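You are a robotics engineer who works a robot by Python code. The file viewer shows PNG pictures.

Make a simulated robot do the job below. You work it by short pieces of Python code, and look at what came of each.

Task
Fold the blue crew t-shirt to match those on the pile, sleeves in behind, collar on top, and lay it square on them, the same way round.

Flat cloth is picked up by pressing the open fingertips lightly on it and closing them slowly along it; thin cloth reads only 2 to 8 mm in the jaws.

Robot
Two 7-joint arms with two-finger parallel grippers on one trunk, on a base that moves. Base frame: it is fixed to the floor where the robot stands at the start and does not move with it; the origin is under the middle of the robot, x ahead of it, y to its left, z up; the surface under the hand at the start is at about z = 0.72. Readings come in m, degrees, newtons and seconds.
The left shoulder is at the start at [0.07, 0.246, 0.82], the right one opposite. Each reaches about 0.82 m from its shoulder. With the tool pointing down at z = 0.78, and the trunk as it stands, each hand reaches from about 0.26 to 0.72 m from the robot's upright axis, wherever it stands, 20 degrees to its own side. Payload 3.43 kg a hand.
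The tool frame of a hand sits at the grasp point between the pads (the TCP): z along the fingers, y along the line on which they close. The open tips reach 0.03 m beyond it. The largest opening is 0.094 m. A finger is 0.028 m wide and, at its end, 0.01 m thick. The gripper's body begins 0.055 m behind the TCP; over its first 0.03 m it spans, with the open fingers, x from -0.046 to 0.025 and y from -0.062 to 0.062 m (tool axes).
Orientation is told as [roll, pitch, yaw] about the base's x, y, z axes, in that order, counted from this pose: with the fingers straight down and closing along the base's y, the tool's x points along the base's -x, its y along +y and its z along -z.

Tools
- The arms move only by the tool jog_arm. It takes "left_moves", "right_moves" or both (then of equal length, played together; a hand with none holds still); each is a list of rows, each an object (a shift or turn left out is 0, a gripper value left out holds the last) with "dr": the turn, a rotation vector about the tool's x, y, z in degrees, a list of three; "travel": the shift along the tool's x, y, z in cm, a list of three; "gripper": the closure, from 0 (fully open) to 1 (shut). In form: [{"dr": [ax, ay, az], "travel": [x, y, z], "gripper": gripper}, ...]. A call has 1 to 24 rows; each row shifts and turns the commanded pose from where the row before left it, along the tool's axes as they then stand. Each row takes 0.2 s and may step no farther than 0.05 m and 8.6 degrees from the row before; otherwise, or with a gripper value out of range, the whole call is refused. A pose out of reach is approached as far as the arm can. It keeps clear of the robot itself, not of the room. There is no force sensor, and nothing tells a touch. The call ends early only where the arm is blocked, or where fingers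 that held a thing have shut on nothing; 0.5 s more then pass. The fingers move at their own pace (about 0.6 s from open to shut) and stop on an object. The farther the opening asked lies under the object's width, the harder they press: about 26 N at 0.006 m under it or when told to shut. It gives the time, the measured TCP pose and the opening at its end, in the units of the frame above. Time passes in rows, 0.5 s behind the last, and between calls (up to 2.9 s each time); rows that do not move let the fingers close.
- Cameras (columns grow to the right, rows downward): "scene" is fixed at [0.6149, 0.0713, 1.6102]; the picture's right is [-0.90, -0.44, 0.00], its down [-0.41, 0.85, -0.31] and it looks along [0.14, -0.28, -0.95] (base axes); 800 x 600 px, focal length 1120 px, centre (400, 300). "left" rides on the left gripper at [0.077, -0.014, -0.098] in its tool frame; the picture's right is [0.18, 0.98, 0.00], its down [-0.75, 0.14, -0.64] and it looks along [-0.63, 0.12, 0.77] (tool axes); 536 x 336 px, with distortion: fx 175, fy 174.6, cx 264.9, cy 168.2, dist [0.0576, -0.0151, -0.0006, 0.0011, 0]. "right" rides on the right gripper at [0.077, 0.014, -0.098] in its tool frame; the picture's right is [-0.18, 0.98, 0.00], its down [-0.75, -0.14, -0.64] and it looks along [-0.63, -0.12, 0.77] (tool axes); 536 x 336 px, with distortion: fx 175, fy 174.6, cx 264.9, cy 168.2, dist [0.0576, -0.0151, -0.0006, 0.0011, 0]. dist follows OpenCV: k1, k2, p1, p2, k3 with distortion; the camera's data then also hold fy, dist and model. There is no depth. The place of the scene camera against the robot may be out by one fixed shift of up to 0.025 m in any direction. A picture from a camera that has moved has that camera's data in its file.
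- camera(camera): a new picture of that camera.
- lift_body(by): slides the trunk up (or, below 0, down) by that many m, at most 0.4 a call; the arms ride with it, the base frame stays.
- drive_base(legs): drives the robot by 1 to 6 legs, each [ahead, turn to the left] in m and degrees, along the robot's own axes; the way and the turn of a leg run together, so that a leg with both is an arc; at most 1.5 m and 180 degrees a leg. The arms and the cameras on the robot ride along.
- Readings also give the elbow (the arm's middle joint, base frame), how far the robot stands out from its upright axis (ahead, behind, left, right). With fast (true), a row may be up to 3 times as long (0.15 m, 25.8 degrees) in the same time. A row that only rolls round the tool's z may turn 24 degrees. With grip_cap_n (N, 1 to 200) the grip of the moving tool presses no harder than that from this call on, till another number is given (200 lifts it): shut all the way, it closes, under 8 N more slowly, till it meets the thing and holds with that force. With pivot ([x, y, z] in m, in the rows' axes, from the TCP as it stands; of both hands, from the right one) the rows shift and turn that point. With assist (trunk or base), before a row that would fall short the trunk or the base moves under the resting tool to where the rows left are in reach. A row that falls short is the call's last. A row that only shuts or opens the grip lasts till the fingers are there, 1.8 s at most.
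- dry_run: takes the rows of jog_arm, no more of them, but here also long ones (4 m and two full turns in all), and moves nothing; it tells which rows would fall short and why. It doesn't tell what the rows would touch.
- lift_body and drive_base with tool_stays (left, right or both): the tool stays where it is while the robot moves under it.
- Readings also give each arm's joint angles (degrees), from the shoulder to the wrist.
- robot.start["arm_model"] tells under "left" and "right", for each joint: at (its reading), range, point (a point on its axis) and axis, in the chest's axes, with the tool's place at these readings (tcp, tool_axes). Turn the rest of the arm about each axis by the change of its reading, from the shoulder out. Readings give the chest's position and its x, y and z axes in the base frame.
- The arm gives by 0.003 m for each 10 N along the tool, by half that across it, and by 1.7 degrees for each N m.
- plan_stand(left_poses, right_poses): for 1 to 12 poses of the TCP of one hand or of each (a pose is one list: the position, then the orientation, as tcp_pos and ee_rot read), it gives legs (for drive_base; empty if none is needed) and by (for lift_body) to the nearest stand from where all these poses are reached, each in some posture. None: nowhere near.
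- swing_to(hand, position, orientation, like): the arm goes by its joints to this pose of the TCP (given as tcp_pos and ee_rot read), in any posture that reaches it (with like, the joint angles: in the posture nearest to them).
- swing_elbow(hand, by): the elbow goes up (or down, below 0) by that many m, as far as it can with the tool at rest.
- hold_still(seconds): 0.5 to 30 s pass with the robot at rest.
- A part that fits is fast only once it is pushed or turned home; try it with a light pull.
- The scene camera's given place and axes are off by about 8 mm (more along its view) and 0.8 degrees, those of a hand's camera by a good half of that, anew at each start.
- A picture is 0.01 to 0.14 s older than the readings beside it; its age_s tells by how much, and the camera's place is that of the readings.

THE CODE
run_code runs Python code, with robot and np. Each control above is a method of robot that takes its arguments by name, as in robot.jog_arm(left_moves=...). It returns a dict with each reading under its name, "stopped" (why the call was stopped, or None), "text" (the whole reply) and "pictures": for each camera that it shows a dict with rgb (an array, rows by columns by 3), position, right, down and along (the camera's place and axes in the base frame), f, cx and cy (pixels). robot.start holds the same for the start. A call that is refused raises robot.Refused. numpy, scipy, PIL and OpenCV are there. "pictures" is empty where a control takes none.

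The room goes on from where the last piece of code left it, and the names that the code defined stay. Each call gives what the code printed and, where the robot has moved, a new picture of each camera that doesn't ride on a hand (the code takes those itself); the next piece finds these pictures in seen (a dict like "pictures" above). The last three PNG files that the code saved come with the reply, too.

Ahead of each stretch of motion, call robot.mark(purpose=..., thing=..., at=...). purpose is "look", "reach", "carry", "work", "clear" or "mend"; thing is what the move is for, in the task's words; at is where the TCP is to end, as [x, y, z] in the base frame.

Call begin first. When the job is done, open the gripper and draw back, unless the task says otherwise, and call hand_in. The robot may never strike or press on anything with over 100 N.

Request:
begin()

```text
The code runs in /workdir/runs/start0.
time_s: 0.0
left_tcp_pos: [0.5201, 0.187, 1.0377]
left_ee_rot: [0.1, 0.0, 0.0]
left_opening: 0.0939
left_joint angles: [151.7, -0.9, 14.0, 37.3, 58.1, -153.3, 74.7]
left_elbow: [0.233, 0.235, 1.0611]
right_tcp_pos: [0.3746, -0.198, 0.9812]
right_ee_rot: [0.0, -0.1, 0.1]
right_opening: 0.0939
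right_joint angles: [156.7, 42.9, 67.4, 94.7, 17.4, -145.5, 109.7]
right_elbow: [0.172, -0.423, 1.027]
trunk travel left (down, up): [-0.4, 0.44]
robot x, y, heading: [-0.0014, -0.0024, 0.2]
stands out: [0.57, 0.27, 0.31, 0.5]
chest position: [0.0001, -0.0, 0.8197]
chest axes: [[1.0, 0.0, -0.0001], [0.0, 1.0, 0.0], [0.0001, 0.0, 1.0]]
at 0 s; pictures: scene
```

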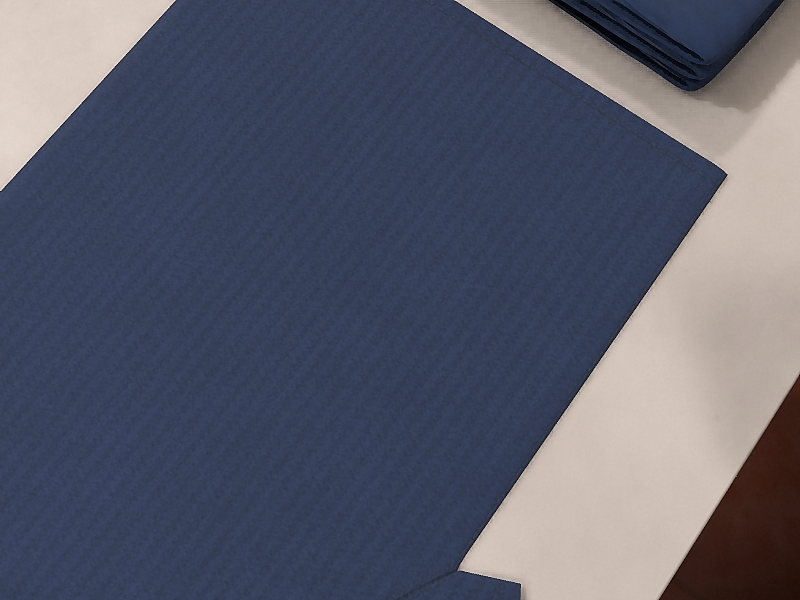

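```python
from PIL import Image
import cv2, json
print({k:v for k,v in robot.start.items() if k not in ('pictures','text')})
P={}
for c in ['left','right','scene']:
    r=robot.camera(camera=c)
    p=r['pictures'][c]; P[c]=p
    print(c,{k:v for k,v in p.items() if k!='rgb'})
    im=Image.fromarray(p['rgb'])
    if c!='scene': im=im.resize((im.width*2,im.height*2),Image.LANCZOS); im.save(f'{c}0.png')
```

```text
{'stopped': None, 'time_s': 0.0, 'left_tcp_pos': [0.5201, 0.187, 1.0377], 'left_ee_rot': [0.1, 0.0, 0.0], 'left_opening': 0.0939, 'left_joint angles': [151.7, -0.9, 14.0, 37.3, 58.1, -153.3, 74.7], 'left_elbow': [0.233, 0.235, 1.0611], 'right_tcp_pos': [0.3746, -0.198, 0.9812], 'right_ee_rot': [0.0, -0.1, 0.1], 'right_opening': 0.0939, 'right_joint angles': [156.7, 42.9, 67.4, 94.7, 17.4, -145.5, 109.7], 'right_elbow': [0.172, -0.423, 1.027], 'trunk travel left (down, up)': [-0.4, 0.44], 'robot x, y, heading': [-0.0014, -0.0024, 0.2], 'stands out': [0.57, 0.27, 0.31, 0.5], 'chest position': [0.0001, -0.0, 0.8197], 'chest axes': [[1.0, 0.0, -0.0001], [0.0, 1.0, 0.0], [0.0001, 0.0, 1.0]], 'arm_model': {'left': {'at': [151.68, -0.9, 13.97, 37.31, 58.12, -153.27, 74.69], 'range': [[-66.0, 170.0], [-23.0, 147.0], [-147.0, 147.0], [2.0, 144.0], [-164.0, 164.0], [-164.0, 164.0], [-172.0, 172.0]], 'point': [[0.0699, 0.1771, 0.0001], [0.0699, 0.2463, 0.0001], [0.1111, 0.245, 0.0765], [0.2325, 0.2346, 0.2412], [0.3166, 0.223, 0.3128], [0.5199, 0.1869, 0.4081], [0.5199, 0.1869, 0.3531]], 'axis': [[0.0, -1.0, 0.0], [-0.8804, 0.0, 0.4742], [-0.4742, 0.0157, -0.8803], [0.2199, 0.9703, -0.1011], [-0.8939, 0.1589, -0.4191], [-0.8349, -0.2301, 0.5], [0.0002, -0.0014, 1.0]], 'slides': [False, False, False, False, False, False, False], 'tcp': [0.5198, 0.1871, 0.2181], 'tool_axes':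 [[-1.0, -0.0008, 0.0002], [-0.0008, 1.0, 0.0014], [-0.0002, 0.0014, -1.0]]}, 'right': {'at': [156.75, 42.94, 67.36, 94.74, 17.43, -145.48, 109.7], 'range': [[-66.0, 170.0], [-23.0, 147.0], [-147.0, 147.0], [2.0, 144.0], [-164.0, 164.0], [-164.0, 164.0], [-172.0, 172.0]], 'point': [[0.0699, -0.177, 0.0001], [0.0699, -0.2462, 0.0001], [0.095, -0.3054, 0.0585], [0.1714, -0.4234, 0.2075], [0.2431, -0.3638, 0.2679], [0.374, -0.1978, 0.3517], [0.3742, -0.1978, 0.2967]], 'axis': [[0.0, -1.0, 0.0], [0.9188, 0.0, -0.3947], [0.289, -0.6812, 0.6727], [-0.7445, 0.2818, 0.6052], [0.5758, 0.7297, 0.3686], [0.8155, 0.2937, -0.4986], [0.002, -0.0002, -1.0]], 'slides': [False, False, False, False, False, False, False], 'tcp': [0.3744, -0.1979, 0.1617], 'tool_axes': [[-1.0, -0.0023, -0.002], [-0.0023, 1.0, -0.0002], [0.002, -0.0002, -1.0]]}}}
left {'position': array([0.4429, 0.1719, 1.1361]), 'right': array([-1.841e-01,  9.829e-01,  4.000e-04]), 'down': array([0.7543, 0.141 , 0.6412]), 'along': array([ 0.6302,  0.1184, -0.7674]), 'f': 175.0, 'cx': 264.9, 'cy': 168.2, 'fy': 174.6, 'dist': array([ 0.0576, -0.0151, -0.0006,  0.0011,  0.    ]), 'model': 'radial', 'age_s': 0.036}
right {'position': array([ 0.2977, -0.184 ,  1.0787]), 'right': array([ 0.1826,  0.9832, -0.001 ]), 'down': array([ 0.7531, -0.1392,  0.643 ]), 'along': array([ 0.6321, -0.1181, -0.7659]), 'f': 175.0, 'cx': 264.9, 'cy': 168.2, 'fy': 174.6, 'dist': array([ 0.0576, -0.0151, -0.0006,  0.0011,  0.    ]), 'model': 'radial', 'age_s': 0.045}
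scene {'position': array([0.6149, 0.0713, 1.6102]), 'right': array([-0.8997, -0.4365,  0.    ]), 'down': array([-0.4147,  0.8546, -0.3125]), 'along': array([ 0.1364, -0.2812, -0.9499]), 'f': 1119.6, 'cx': 400.0, 'cy': 300.0, 'age_s': 0.055}
at 0 s; pictures: left0.png, right0.png
```

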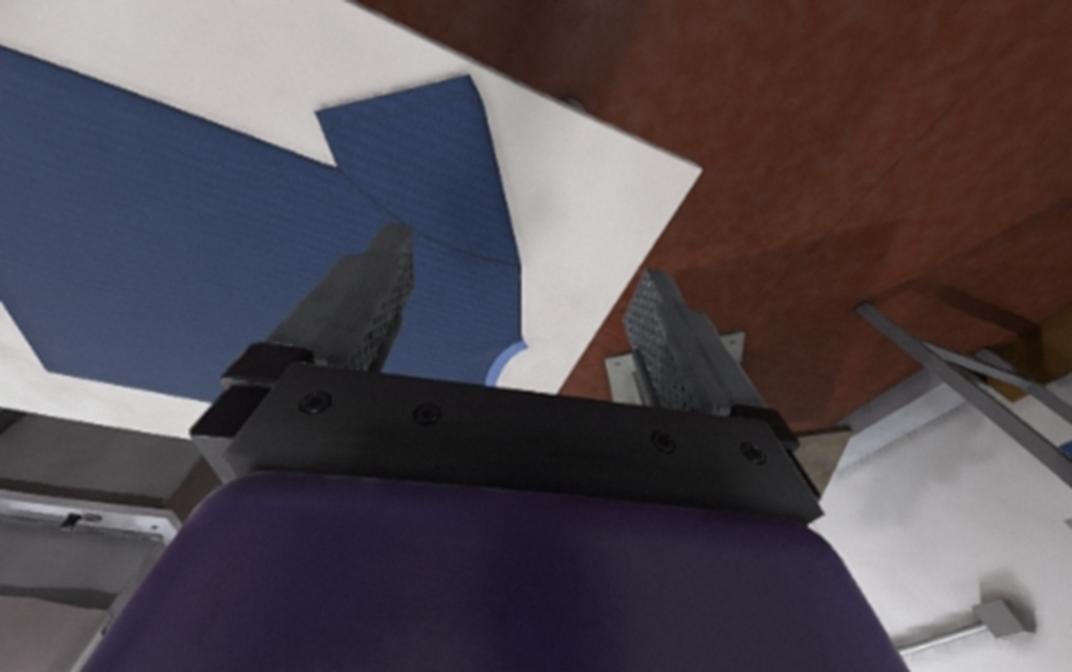

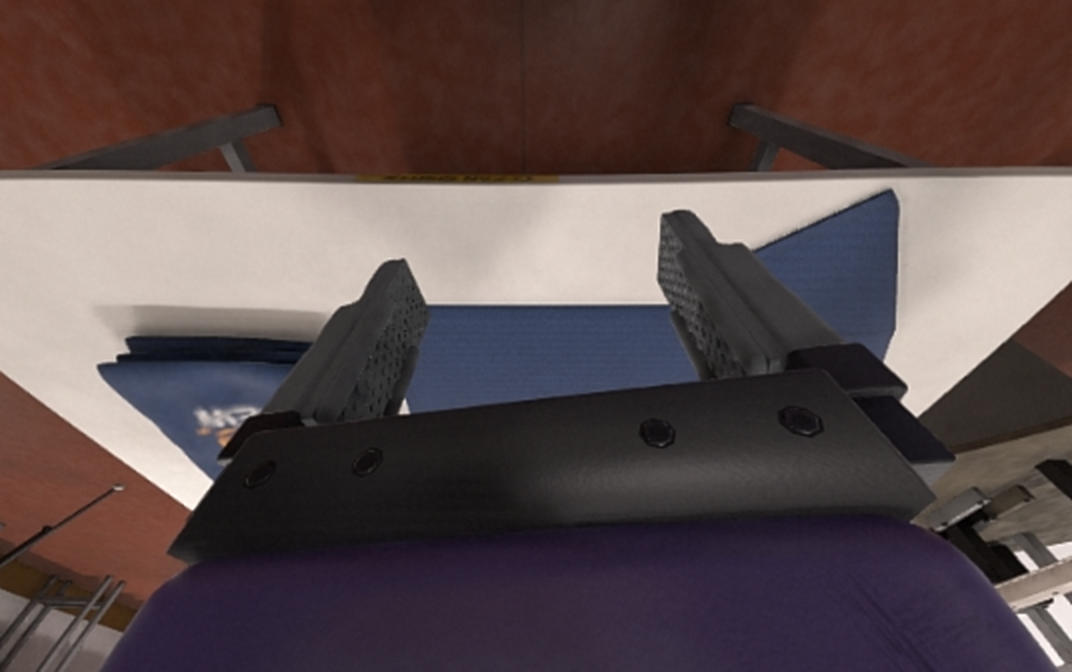

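```python
from PIL import ImageDraw
def proj(p,X):
    X=np.asarray(X,float); d=X-p['position']
    x=d@p['right']; y=d@p['down']; z=d@p['along']
    z=np.where(z<1e-3,np.nan,z)
    a=x/z;b=y/z
    if 'dist' in p:
        k1,k2,p1,p2,k3=p['dist']; r2=a*a+b*b
        r2=np.where(r2>4.2,np.nan,r2)
        s=1+k1*r2+k2*r2**2+k3*r2**3
        a,b=a*s+2*p1*a*b+p2*(r2+2*a*a), b*s+p1*(r2+2*b*b)+2*p2*a*b
    return np.stack([p['cx']+p['f']*a,p['cy']+p.get('fy',p['f'])*b],-1)
def ray(p,u,v):
    if 'dist' in p:
        K=np.array([[p['f'],0,p['cx']],[0,p['fy'],p['cy']],[0,0,1]])
        a,b=cv2.undistortPointsIter(np.array([[[u,v]]],float),K,np.array(p['dist']),None,None,(3,100,1e-9))[0,0]
    else: a,b=(u-p['cx'])/p['f'],(v-p['cy'])/p['f']
    return a*p['right']+b*p['down']+p['along']
def unp(p,u,v,z=0.72):
    d=ray(p,u,v); t=(z-p['position'][2])/d[2]; return p['position']+t*d
def ortho(p,z=0.72,xr=(0.1,1.25),yr=(-1.0,0.6),s=700,grid=True,name=None,gain=1.0,step=0.1):
    # image: up=+x, left=+y
    H=int((xr[1]-xr[0])*s);W=int((yr[1]-yr[0])*s)
    xs=xr[1]-(np.arange(H))/s; ys=yr[1]-(np.arange(W))/s
    X=np.stack(list(np.meshgrid(xs,ys,indexing='ij'))+[np.full((H,W),z)],-1)
    uv=np.nan_to_num(proj(p,X),nan=-100).astype(np.float32)
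    o=cv2.remap(p['rgb'],uv[...,0],uv[...,1],cv2.INTER_CUBIC)
    o=np.clip(o.astype(float)*gain,0,255).astype(np.uint8)
    im=Image.fromarray(o)
    if grid:
        d=ImageDraw.Draw(im,'RGBA')
        for x in np.arange(np.ceil(xr[0]/step)*step,xr[1],step):
            r=(xr[1]-x)*s; d.line([(0,r),(W,r)],fill=(255,255,0,70)); d.text((2,r),f'{x:.2f}',fill=(255,60,0,255))
        for y in np.arange(np.ceil(yr[0]/step)*step,yr[1],step):
            c=(yr[1]-y)*s; d.line([(c,0),(c,H)],fill=(255,255,0,70)); d.text((c+2,2),f'{y:.2f}',fill=(255,60,0,255))
    if name: im.save(name)
    return im
for c in P: ortho(P[c],name=f'o_{c}.png')
```

```text
at 0 s; pictures: o_left.png, o_right.png, o_scene.png
```

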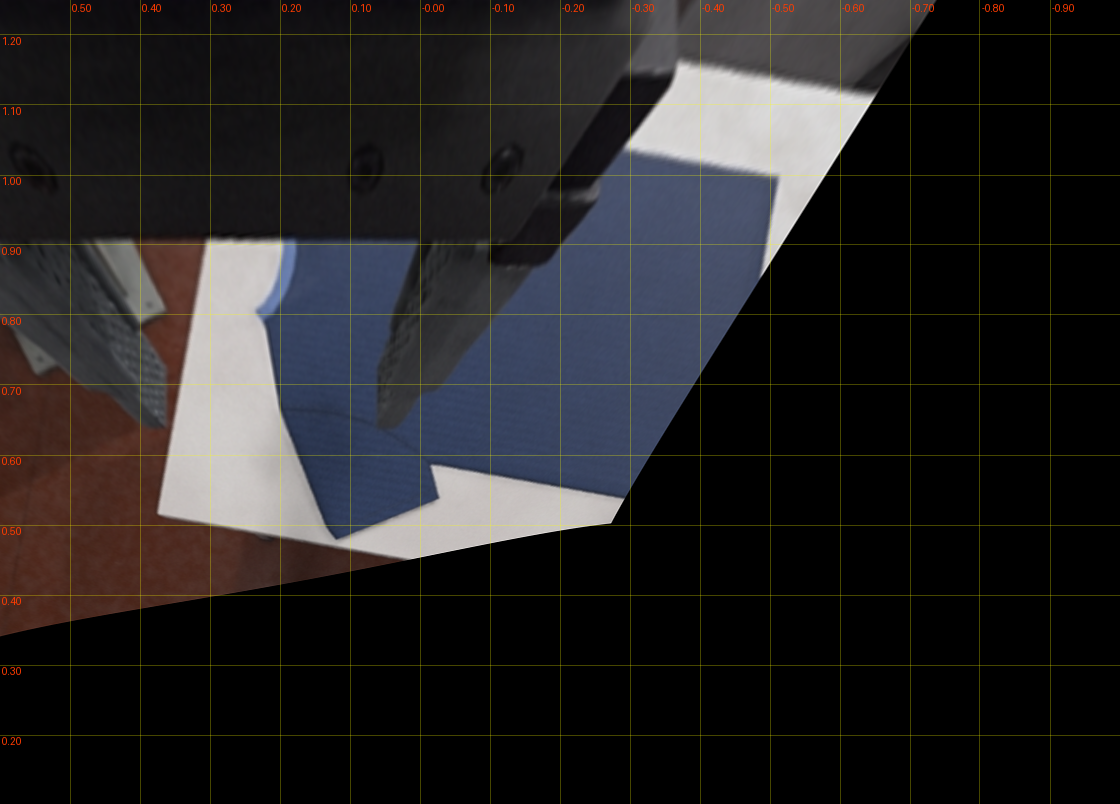

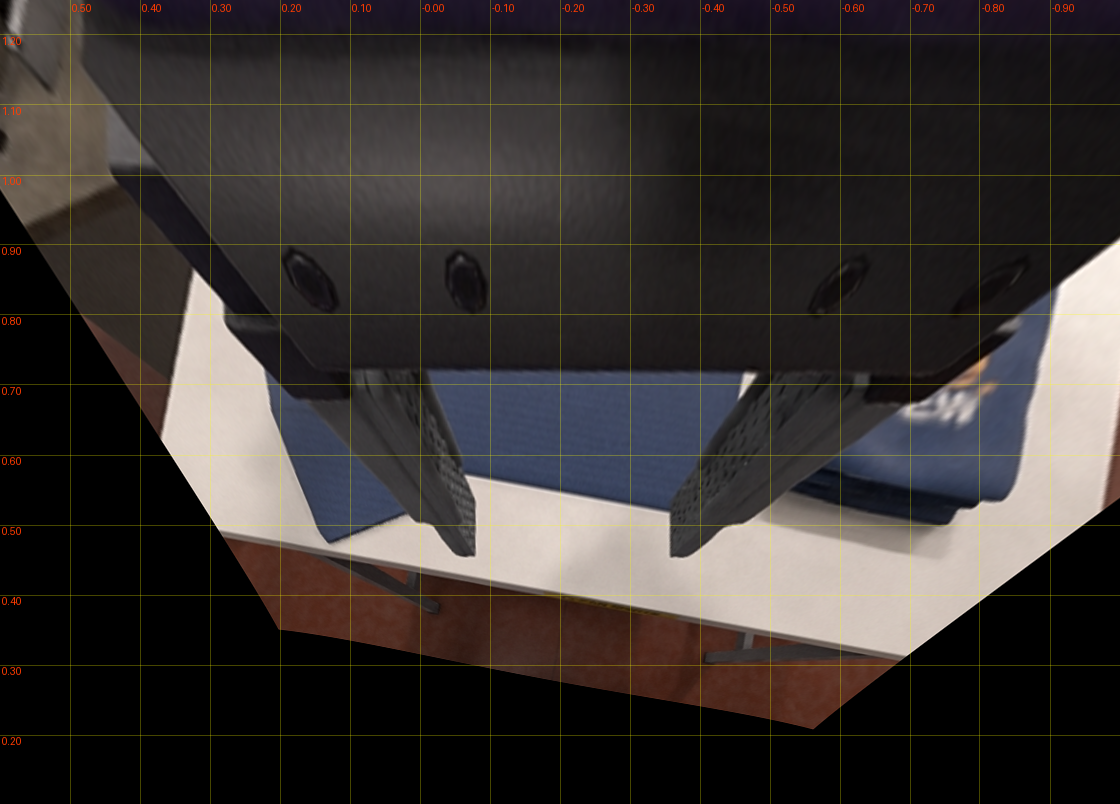

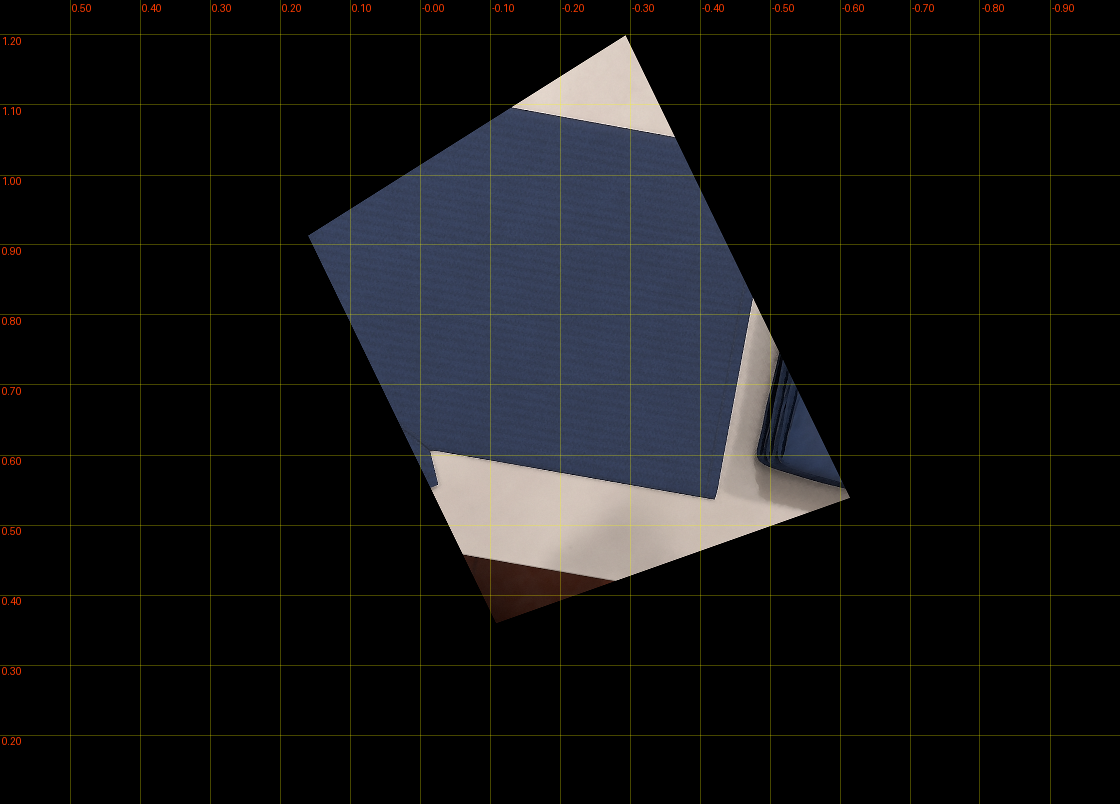

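```python
ortho(P['left'],z=0.0,xr=(-0.2,3.0),yr=(-2.2,2.4),s=240,name='f_left.png',step=0.5,gain=1.3)
ortho(P['right'],z=0.0,xr=(-0.2,3.0),yr=(-2.6,2.0),s=240,name='f_right.png',step=0.5,gain=1.3)
im=Image.fromarray(P['right']['rgb'][140:260,30:180]).resize((900,720),Image.LANCZOS).rotate(180); im.save('pile0.png')
for uv in [(275,112),(735,110),(230,150),(770,148)]:
    print(uv,unp(P['right'],uv[0]/2,uv[1]/2,0.03).round(3))
def ps(l=None,r=None):
    kw={}
    if l: kw['left_poses']=l
    if r: kw['right_poses']=r
    try:
        o=robot.plan_stand(**kw); print(o['text'])
    except Exception as e: print('ERR',e)
for x,y in [(0.8,0.1),(0.9,0.1),(1.0,0.1),(1.1,-0.1),(1.2,0.0)]:
    print(x,y); ps(l=[[x,y,0.75,0,0,-10]])
ps(l=[[1.2,0.0,0.75,0,0,170]])
ps(r=[[1.2,0.0,0.75,0,0,170]],l=[[1.0,-0.5,0.75,0,0,170]])
```

```text
(275, 112) [ 0.332 -0.835  0.03 ]
(735, 110) [0.535 0.287 0.03 ]
(230, 150) [ 0.389 -1.006  0.03 ]
(770, 148) [0.641 0.392 0.03 ]
0.8 0.1
legs: [[0.225, 0.0], [0.0, -15.0]]
by: 0.0
0.9 0.1
legs: [[0.375, 0.0]]
by: 0.1
1.0 0.1
legs: [[0.0, -9.5], [0.4562, 0.0], [0.0, 9.5]]
by: 0.1
1.1 -0.1
legs: [[0.375, 0.0], [0.0, -60.0]]
by: 0.1
1.2 0.0
legs: [[0.375, 0.0], [0.0, -60.0]]
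by: 0.1
legs: [[0.375, 0.0], [0.0, -60.0]]
by: 0.1
legs: None
by: None
at 0 s; pictures: scene, f_left.png, f_right.png, pile0.png
```

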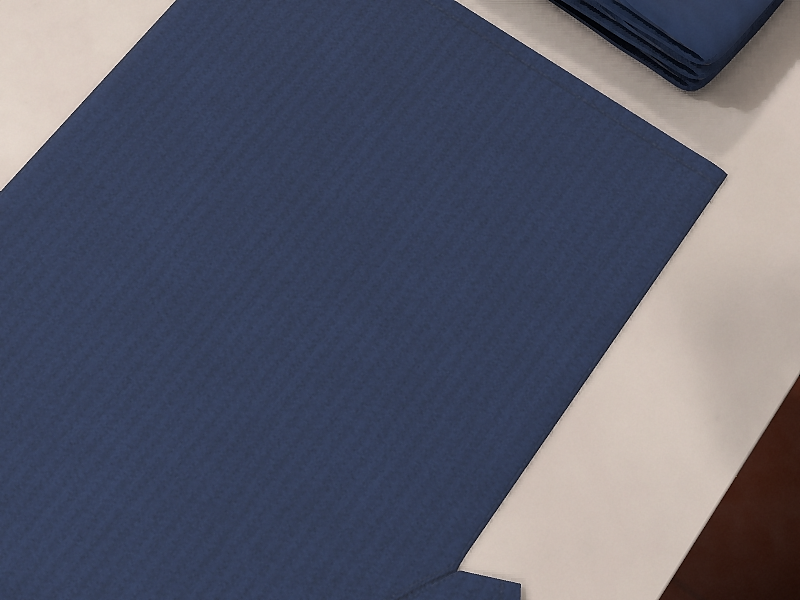

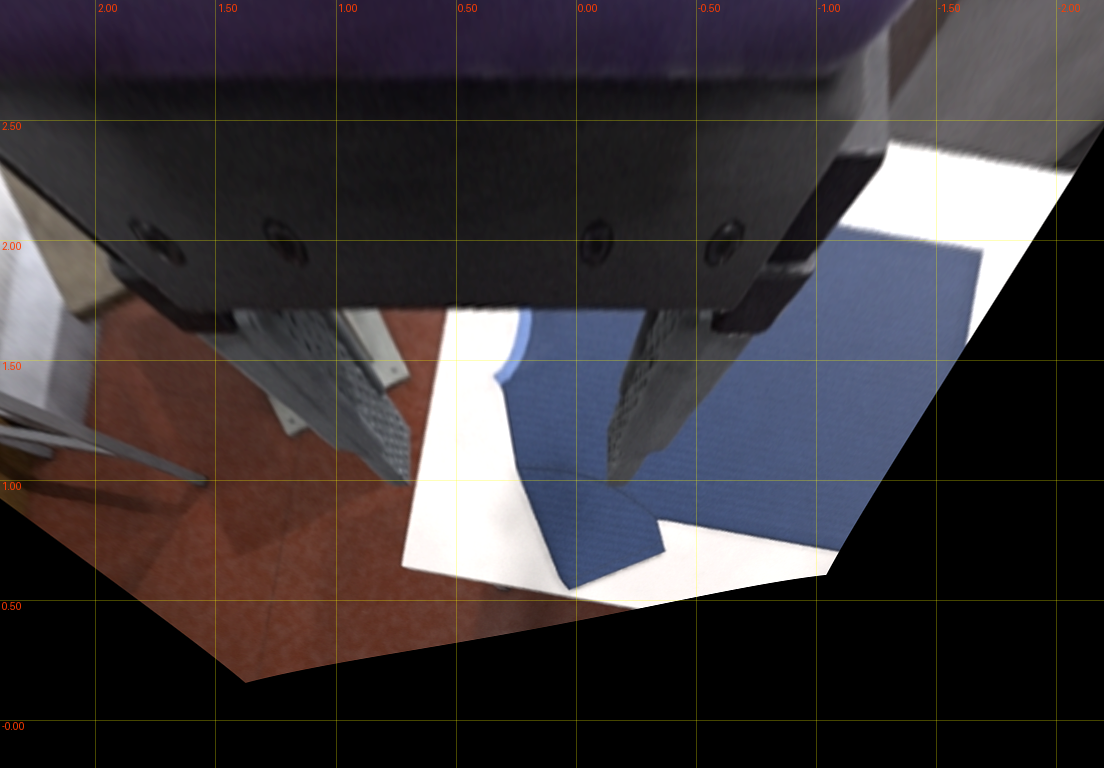

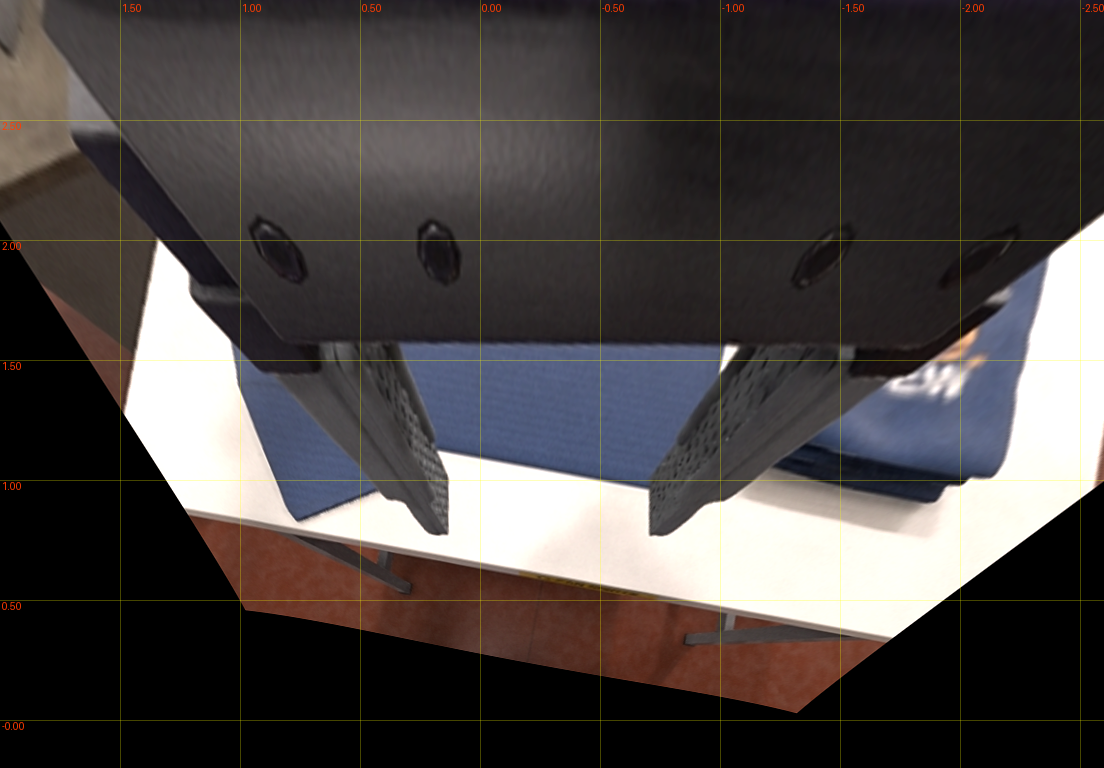

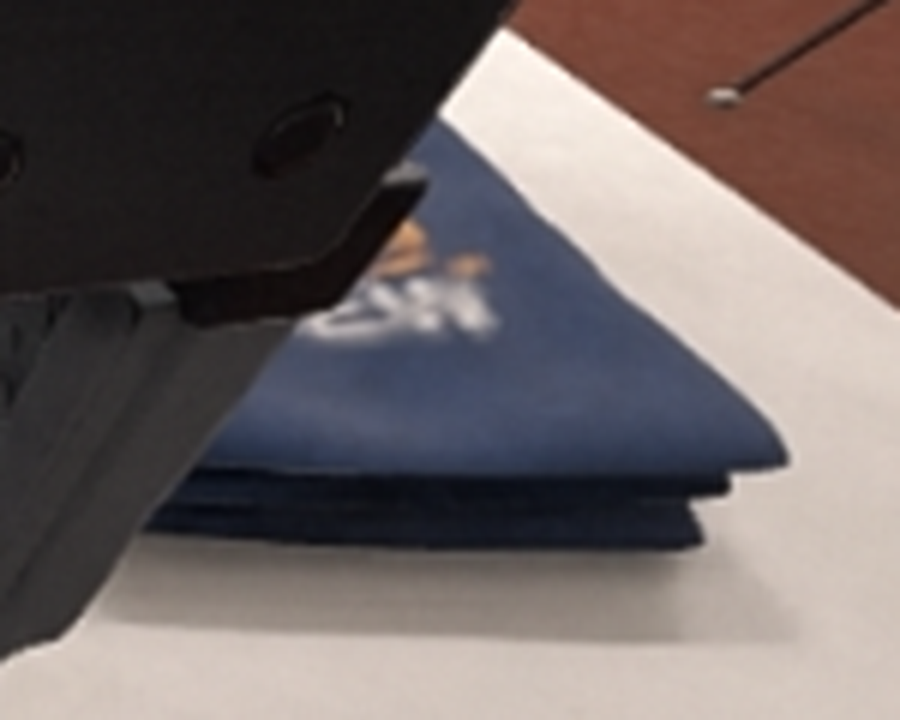

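```python
th=np.radians(-10.3)
A=np.array([np.cos(th),np.sin(th),0]);B=np.array([-np.sin(th),np.cos(th),0]);Z=np.array([0,0,1.])
def W(a,b,z=0.72): return a*A+b*B+z*Z
def T(p): p=np.asarray(p,float); return np.array([p[:2]@A[:2],p[:2]@B[:2]]+([p[2]] if len(p)>2 else []))
def stand(l=None,r=None,start=(0,0,0)):
    kw={}
    if l: kw['left_poses']=l
    if r: kw['right_poses']=r
    o=robot.plan_stand(**kw)
    if o['legs'] is None: return None
    x,y,h=start; h=np.radians(h)
    for d,t in o['legs']:
        x+=d*np.cos(h);y+=d*np.sin(h);h+=np.radians(t)
    return T([x,y]).round(3),round(np.degrees(h-th),1),o['by']
for a in [0.9,1.0,1.1,1.2,1.3,1.4,1.5,1.7]:
    print(a,stand(l=[list(W(a,0.25,0.75))+[0,0,-10]],r=[list(W(a,-0.28,0.75))+[0,0,-10]]), stand(l=[list(W(a,0.0,0.75))+[0,0,-10]]))
```

```text
0.9 (array([ 0.382, -0.007]), np.float64(10.3), 0.1) (array([ 0.409, -0.155]), np.float64(10.3), 0.1)
1.0 (array([0.456, 0.006]), np.float64(-4.7), 0.1) (array([ 0.47 , -0.067]), np.float64(-4.7), 0.1)
1.1 (array([ 0.47 , -0.067]), np.float64(-4.7), 0.1) (array([ 0.436, -0.302]), np.float64(-19.7), 0.1)
1.2 None None
1.3 None None
1.4 None None
1.5 None None
1.7 None None
at 0 s; pictures: scene
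```

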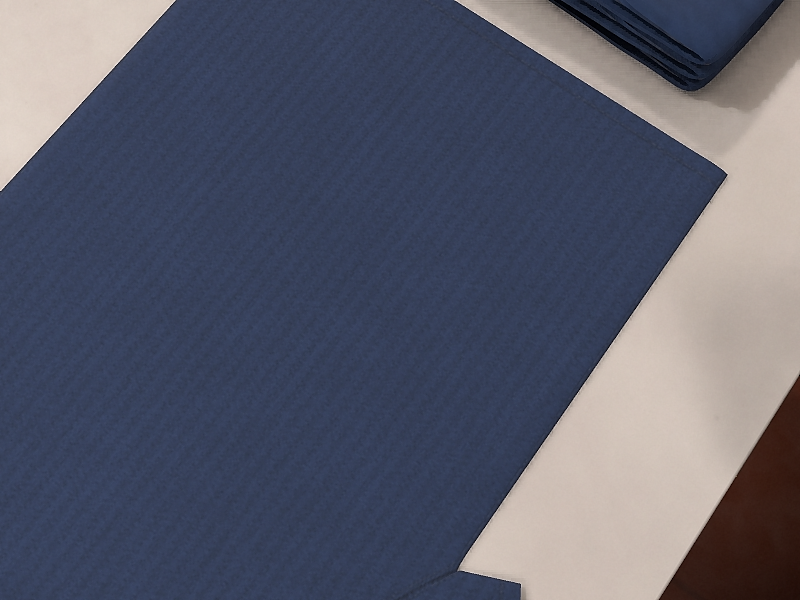

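```python
for p in [(-1.0,0),(-1.2,0),(-1.4,0),(-1.7,0),(0,1.2),(0,1.4),(0,1.7),(0,-1.2),(0,-1.4),(0,-1.7),(1.0,1.0),(1.0,-1.2),(1.2,0.8)]:
    print(p,stand(l=[list(W(p[0],p[1],0.75))+[0,0,-10]]))
print('low')
for a,z in [(0.9,0.4),(1.0,0.4),(1.05,0.4),(1.0,0.6),(1.0,1.2),(1.1,1.2),(1.2,1.2),(1.3,1.2)]:
    print(a,z,stand(l=[list(W(a,0.25,z))+[0,0,-10]],r=[list(W(a,-0.28,z))+[0,0,-10]]))
```

```text
(-1.0, 0) (array([-0.295, -0.054]), np.float64(70.3), 0.1)
(-1.2, 0) (array([-1.026,  0.194]), np.float64(10.3), 0.2)
(-1.4, 0) (array([-1.174,  0.167]), np.float64(10.3), 0.2)
(-1.7, 0) (array([-1.187,  0.242]), np.float64(70.3), 0.1)
(0, 1.2) (array([0.067, 0.47 ]), np.float64(10.3), 0.0)
(0, 1.4) (array([-0.047,  0.678]), np.float64(10.3), 0.0)
(0, 1.7) (array([-0.101,  0.973]), np.float64(10.3), 0.0)
(0, -1.2) (array([-0.269, -1.04 ]), np.float64(10.3), 0.0)
(0, -1.4) (array([-0.301, -1.275]), np.float64(10.3), 0.0)
(0, -1.7) (array([-0.242, -1.187]), np.float64(-79.7), 0.0)
(1.0, 1.0) (array([0.557, 0.711]), np.float64(10.3), 0.0)
(1.0, -1.2) (array([ 0.584, -1.113]), np.float64(-4.7), 0.0)
(1.2, 0.8) (array([0.778, 0.751]), np.float64(10.3), 0.0)
low
0.9 0.4 (array([ 0.47 , -0.067]), np.float64(-4.7), 0.1)
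1.0 0.4 (array([ 0.47 , -0.067]), np.float64(-4.7), 0.1)
1.05 0.4 None
1.0 0.6 (array([ 0.47 , -0.067]), np.float64(-4.7), 0.1)
1.0 1.2 (array([ 0.47 , -0.067]), np.float64(-4.7), 0.4)
1.1 1.2 None
1.2 1.2 None
1.3 1.2 None
at 0 s; pictures: scene
```

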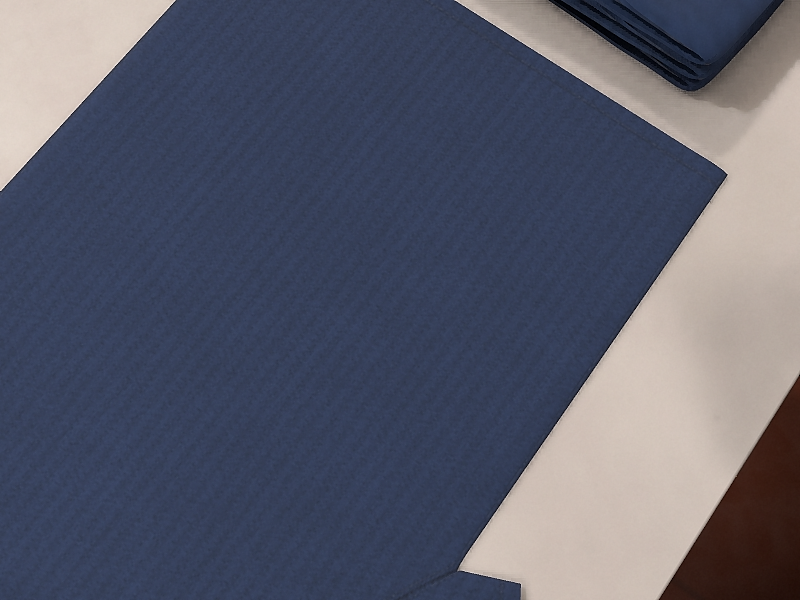

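```python
from scipy.spatial.transform import Rotation as Rot, Slerp
from scipy.optimize import least_squares
def zoom(p,box,k,name,gain=1.0):
    a=np.clip(p['rgb'][box[1]:box[3],box[0]:box[2]].astype(float)*gain,0,255).astype(np.uint8)
    Image.fromarray(a).resize(((box[2]-box[0])*k,(box[3]-box[1])*k),Image.BICUBIC).save(name)
zoom(P['scene'],(540,0,800,220),4,'z1.png',1.8)
zoom(P['scene'],(380,500,560,600),5,'z2.png',1.8)
R0=np.diag([-1.,1,-1])
def RfromE(e): return Rot.from_euler('xyz',e,degrees=True).as_matrix()@R0
def EfromR(R): return Rot.from_matrix(R@R0).as_euler('xyz',degrees=True)
AM=robot.start['arm_model']
def fk(h,q):
    m=AM[h]; R=np.eye(3); t=np.zeros(3); pts=[]
    for i in range(7):
        p=np.array(m['point'][i]); ax=np.array(m['axis'][i]); ax=ax/np.linalg.norm(ax)
        pts.append(R@p+t)
        Ri=Rot.from_rotvec(ax*np.radians(q[i]-m['at'][i])).as_matrix()
        t=t+R@(p-Ri@p); R=R@Ri
    return R@np.array(m['tcp'])+t, R@np.array(m['tool_axes']).T, np.array(pts)
def chest(st):  # st: a,b,heading(rel. table),lift
    return W(st[0],st[1],0.82+st[3]), Rot.from_euler('z',np.radians(st[2])+th).as_matrix()
def ik(h,p,R,st,q0,w=0.0005):
    c,Rc=chest(st); pl=Rc.T@(p-c); Rl=Rc.T@R
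    rg=np.array(AM[h]['range']); q0=np.clip(q0,rg[:,0]+2.01,rg[:,1]-2.01)
    def f(q):
        pp,RR,_=fk(h,q)
        return np.r_[(pp-pl)*100,Rot.from_matrix(RR.T@Rl).as_rotvec()*30,w*(q-q0)*10]
    s=least_squares(f,q0,bounds=(rg[:,0]+2,rg[:,1]-2),max_nfev=60)
    pp,RR,pts=fk(h,s.x)
    return s.x,np.linalg.norm(pp-pl),np.degrees(np.linalg.norm(Rot.from_matrix(RR.T@Rl).as_rotvec())),(pts@Rc.T+c)
def RT(yaw=0,fwd=0,side=0):
    # table-frame orientation: yaw about z, then fingers tilt towards +a (fwd) and +b (side)
    v=-B*np.radians(fwd)+A*np.radians(side)
    return Rot.from_rotvec(v).as_matrix()@Rot.from_euler('z',np.radians(yaw)+th).as_matrix()@R0
print(RT(0,30,0)[:,2],RT(0,0,30)[:,2])
for h in AM:
    m=AM[h]; pt=np.array(m['point']); print(h,np.linalg.norm(pt[3]-pt[1]),np.linalg.norm(pt[5]-pt[3]))
L=P['left']
for n,uv in dict(tip=(470,75),cuff=(316,112),armpit=(337,167),shoulder=(520,267),neck=(524,343),farhem=(47,370),tablec=(702,168)).items():
    print(n,T(unp(L,uv[0]/2-0.25,uv[1]/2-0.25,0.722)).round(3))
for n,uv in dict(tip=(892,189),shoulder=(897,330),e1=(430,306),e2=(665,305),t1=(100,172),t2=(1000,170),pile=(130,337)).items():
    print(n,T(unp(P['right'],uv[0]/2-0.25,uv[1]/2-0.25,0.722)).round(3))
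for n,uv in dict(cuff=(521,584),armpit=(459,570),hem=(727,175),hem2=(455,0),far1=(0,191),far2=(177,0),t1=(659,599),t2=(799,375),pile=(692,91),pile2=(550,0)).items():
    print(n,T(unp(P['scene'],uv[0],uv[1],0.722)).round(3))
```

```text
[ 0.49194252 -0.08940111 -0.8660254 ] [ 0.08940111  0.49194252 -0.8660254 ]
left 0.29104099367614866 0.3357523789938055
right 0.29106159142009785 0.33576146294653886
tip [0.451 0.206 0.722]
cuff [0.534 0.073 0.722]
armpit [0.579 0.092 0.722]
shoulder [0.621 0.316 0.722]
neck [0.743 0.367 0.722]
farhem [ 1.067 -0.32   0.722]
tablec [0.44  0.46  0.722]
tip [0.443 0.214 0.722]
shoulder [0.616 0.33  0.722]
e1 [ 0.575 -0.253  0.722]
e2 [0.575 0.036 0.722]
t1 [ 0.426 -0.525  0.722]
t2 [0.428 0.299 0.722]
pile [ 0.624 -0.641  0.722]
cuff [0.553 0.075 0.722]
armpit [0.598 0.095 0.722]
hem [ 0.603 -0.315  0.722]
hem2 [ 0.895 -0.319  0.722]
far1 [1.102 0.068 0.722]
far2 [ 1.1   -0.169  0.722]
t1 [0.462 0.022 0.722]
t2 [ 0.463 -0.196  0.722]
pile [ 0.671 -0.367  0.722]
pile2 [ 0.825 -0.37   0.722]
at 0 s; pictures: z1.png, z2.png
```

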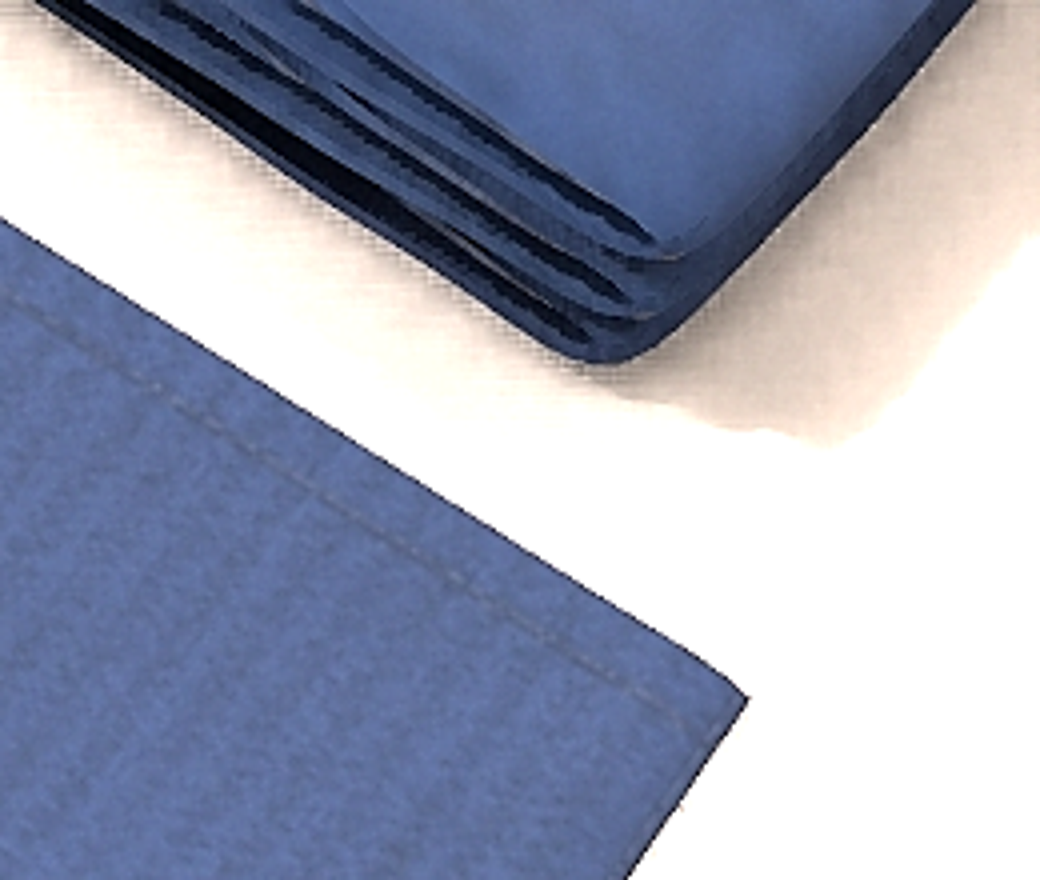

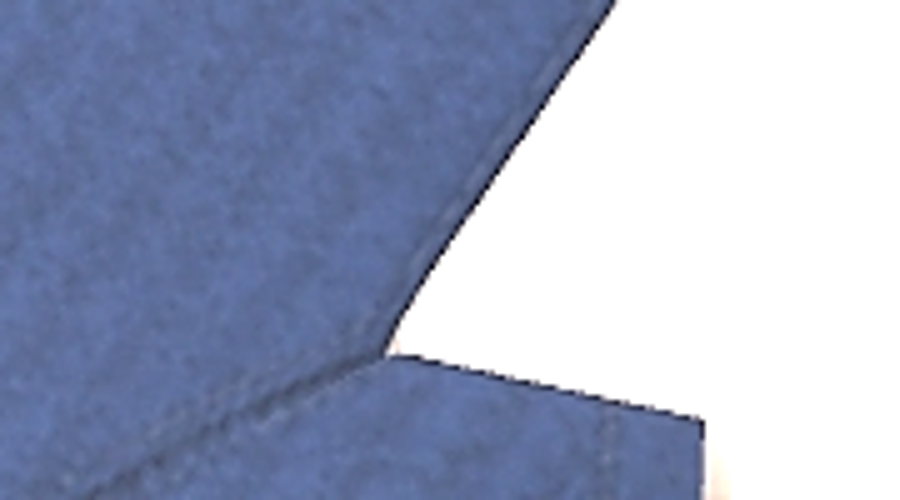

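```python
S={}
def upd(r,show=True):
    for k,v in r.items():
        if k not in('pictures','text'): S[k]=v
    if show:
        print('t',r.get('time_s'),'stopped',r.get('stopped'))
        for h in('left','right'):
            if h+'_tcp_pos' in r:
                print(h,'T',T(r[h+'_tcp_pos']).round(4),'rot',r[h+'_ee_rot'],'open',r[h+'_opening'],'q',r[h+'_joint angles'],'elb',T(r[h+'_elbow']).round(2))
        if 'chest position' in r: print('stand',np.round(curstand(),3))
    return r
def curstand():
    c=S['chest position']; ax=S['chest axes'][0]
    return [*T(c[:2]),np.degrees(np.arctan2(ax[1],ax[0])-th),c[2]-0.82]
def cam(c,name=None,k=2,gain=1.0,rot=False):
    r=robot.camera(camera=c); p=r['pictures'][c]
    if name:
        im=Image.fromarray(np.clip(p['rgb']*float(gain),0,255).astype(np.uint8))
        if c!='scene': im=im.resize((im.width*k,im.height*k),Image.LANCZOS)
        if rot: im=im.rotate(180)
        im.save(name)
    return p
def orthoT(p,z=0.72,ar=(0.35,1.3),br=(-0.9,0.5),s=800,name=None,gain=1.0,step=0.1,off=(0,0,0),grid=True):
    H=int((ar[1]-ar[0])*s);Wd=int((br[1]-br[0])*s)
    aa=ar[1]-(np.arange(H))/s; bb=br[1]-(np.arange(Wd))/s
    aa,bb=np.meshgrid(aa,bb,indexing='ij')
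    X=(aa[...,None]+off[0])*A+(bb[...,None]+off[1])*B+(z+off[2])*Z
    uv=np.nan_to_num(proj(p,X),nan=-100).astype(np.float32)
    o=cv2.remap(p['rgb'],uv[...,0],uv[...,1],cv2.INTER_CUBIC)
    im=Image.fromarray(np.clip(o.astype(float)*gain,0,255).astype(np.uint8))
    if grid:
        d=ImageDraw.Draw(im,'RGBA')
        for x in np.arange(np.ceil(ar[0]/step)*step,ar[1],step):
            r=(ar[1]-x)*s; d.line([(0,r),(Wd,r)],fill=(255,255,0,60)); d.text((2,r),f'{x:.2f}',fill=(255,60,0,255))
        for y in np.arange(np.ceil(br[0]/step)*step,br[1],step):
            c=(br[1]-y)*s; d.line([(c,0),(c,H)],fill=(255,255,0,60)); d.text((c+2,2),f'{y:.2f}',fill=(255,60,0,255))
    if name: im.save(name)
    return im
robot.mark(purpose='reach',thing='near sleeve and hem corner of the blue crew t-shirt',at=list(W(0.605,-0.29,0.75)))
upd(robot.lift_body(by=0.22))
r=upd(robot.drive_base(legs=[[0.21,-10.5]]))
print(r['text'])
P1={c:cam(c) for c in('left','right','scene')}
orthoT(P1['left'],name='a.png');orthoT(P1['right'],name='b.png')
Image.fromarray(P1['right']['rgb']).resize((1072,672),Image.LANCZOS).rotate(180).save('c.png')
```

```text
t 3.3 stopped None
left T [0.4789 0.2769 1.2566] rot [0.1, 0.1, 0.1] open 0.0939 q [151.7, -0.9, 14.0, 37.5, 57.9, -153.0, 74.5] elb [0.19 0.27 1.28]
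right T [ 0.4046 -0.1279  1.2001] rot [0.0, -0.1, 0.1] open 0.0939 q [156.6, 43.0, 67.5, 94.8, 17.3, -145.4, 109.7] elb [ 0.25 -0.39  1.25]
stand [ 0.     0.    10.3    0.219]
t 5.4 stopped None
left T [0.7298 0.2036 1.2572] rot [0.1, 0.1, -10.4] open 0.0939 q [151.5, -0.9, 14.1, 37.0, 58.4, -153.8, 75.1] elb [0.44 0.25 1.28]
right T [ 0.5829 -0.1811  1.2003] rot [0.0, 0.0, -10.3] open 0.0939 q [156.7, 43.0, 67.4, 94.8, 17.4, -145.5, 109.7] elb [ 0.38 -0.41  1.25]
stand [ 0.209  0.018 -0.163  0.219]
time_s: 5.4
left_tcp_pos: [0.7544, 0.0698, 1.2572]
left_ee_rot: [0.1, 0.1, -10.4]
left_opening: 0.0939
left_joint angles: [151.5, -0.9, 14.1, 37.0, 58.4, -153.8, 75.1]
left_elbow: [0.48, 0.169, 1.28]
right_tcp_pos: [0.5411, -0.2824, 1.2003]
right_ee_rot: [0.0, 0.0, -10.3]
right_opening: 0.0939
right_joint angles: [156.7, 43.0, 67.4, 94.8, 17.4, -145.5, 109.7]
right_elbow: [0.299, -0.467, 1.247]
trunk travel left (down, up): [-0.619, 0.221]
robot x, y, heading: [0.2087, -0.0203, -10.7]
stands out: [0.58, 0.27, 0.31, 0.5]
chest position: [0.2087, -0.0194, 1.0394]
chest axes: [[0.9834, -0.1816, -0.0012], [0.1816, 0.9834, 0.0003], [0.0011, -0.0006, 1.0]]
at 5 s; pictures: scene, a.png, b.png, c.png
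```

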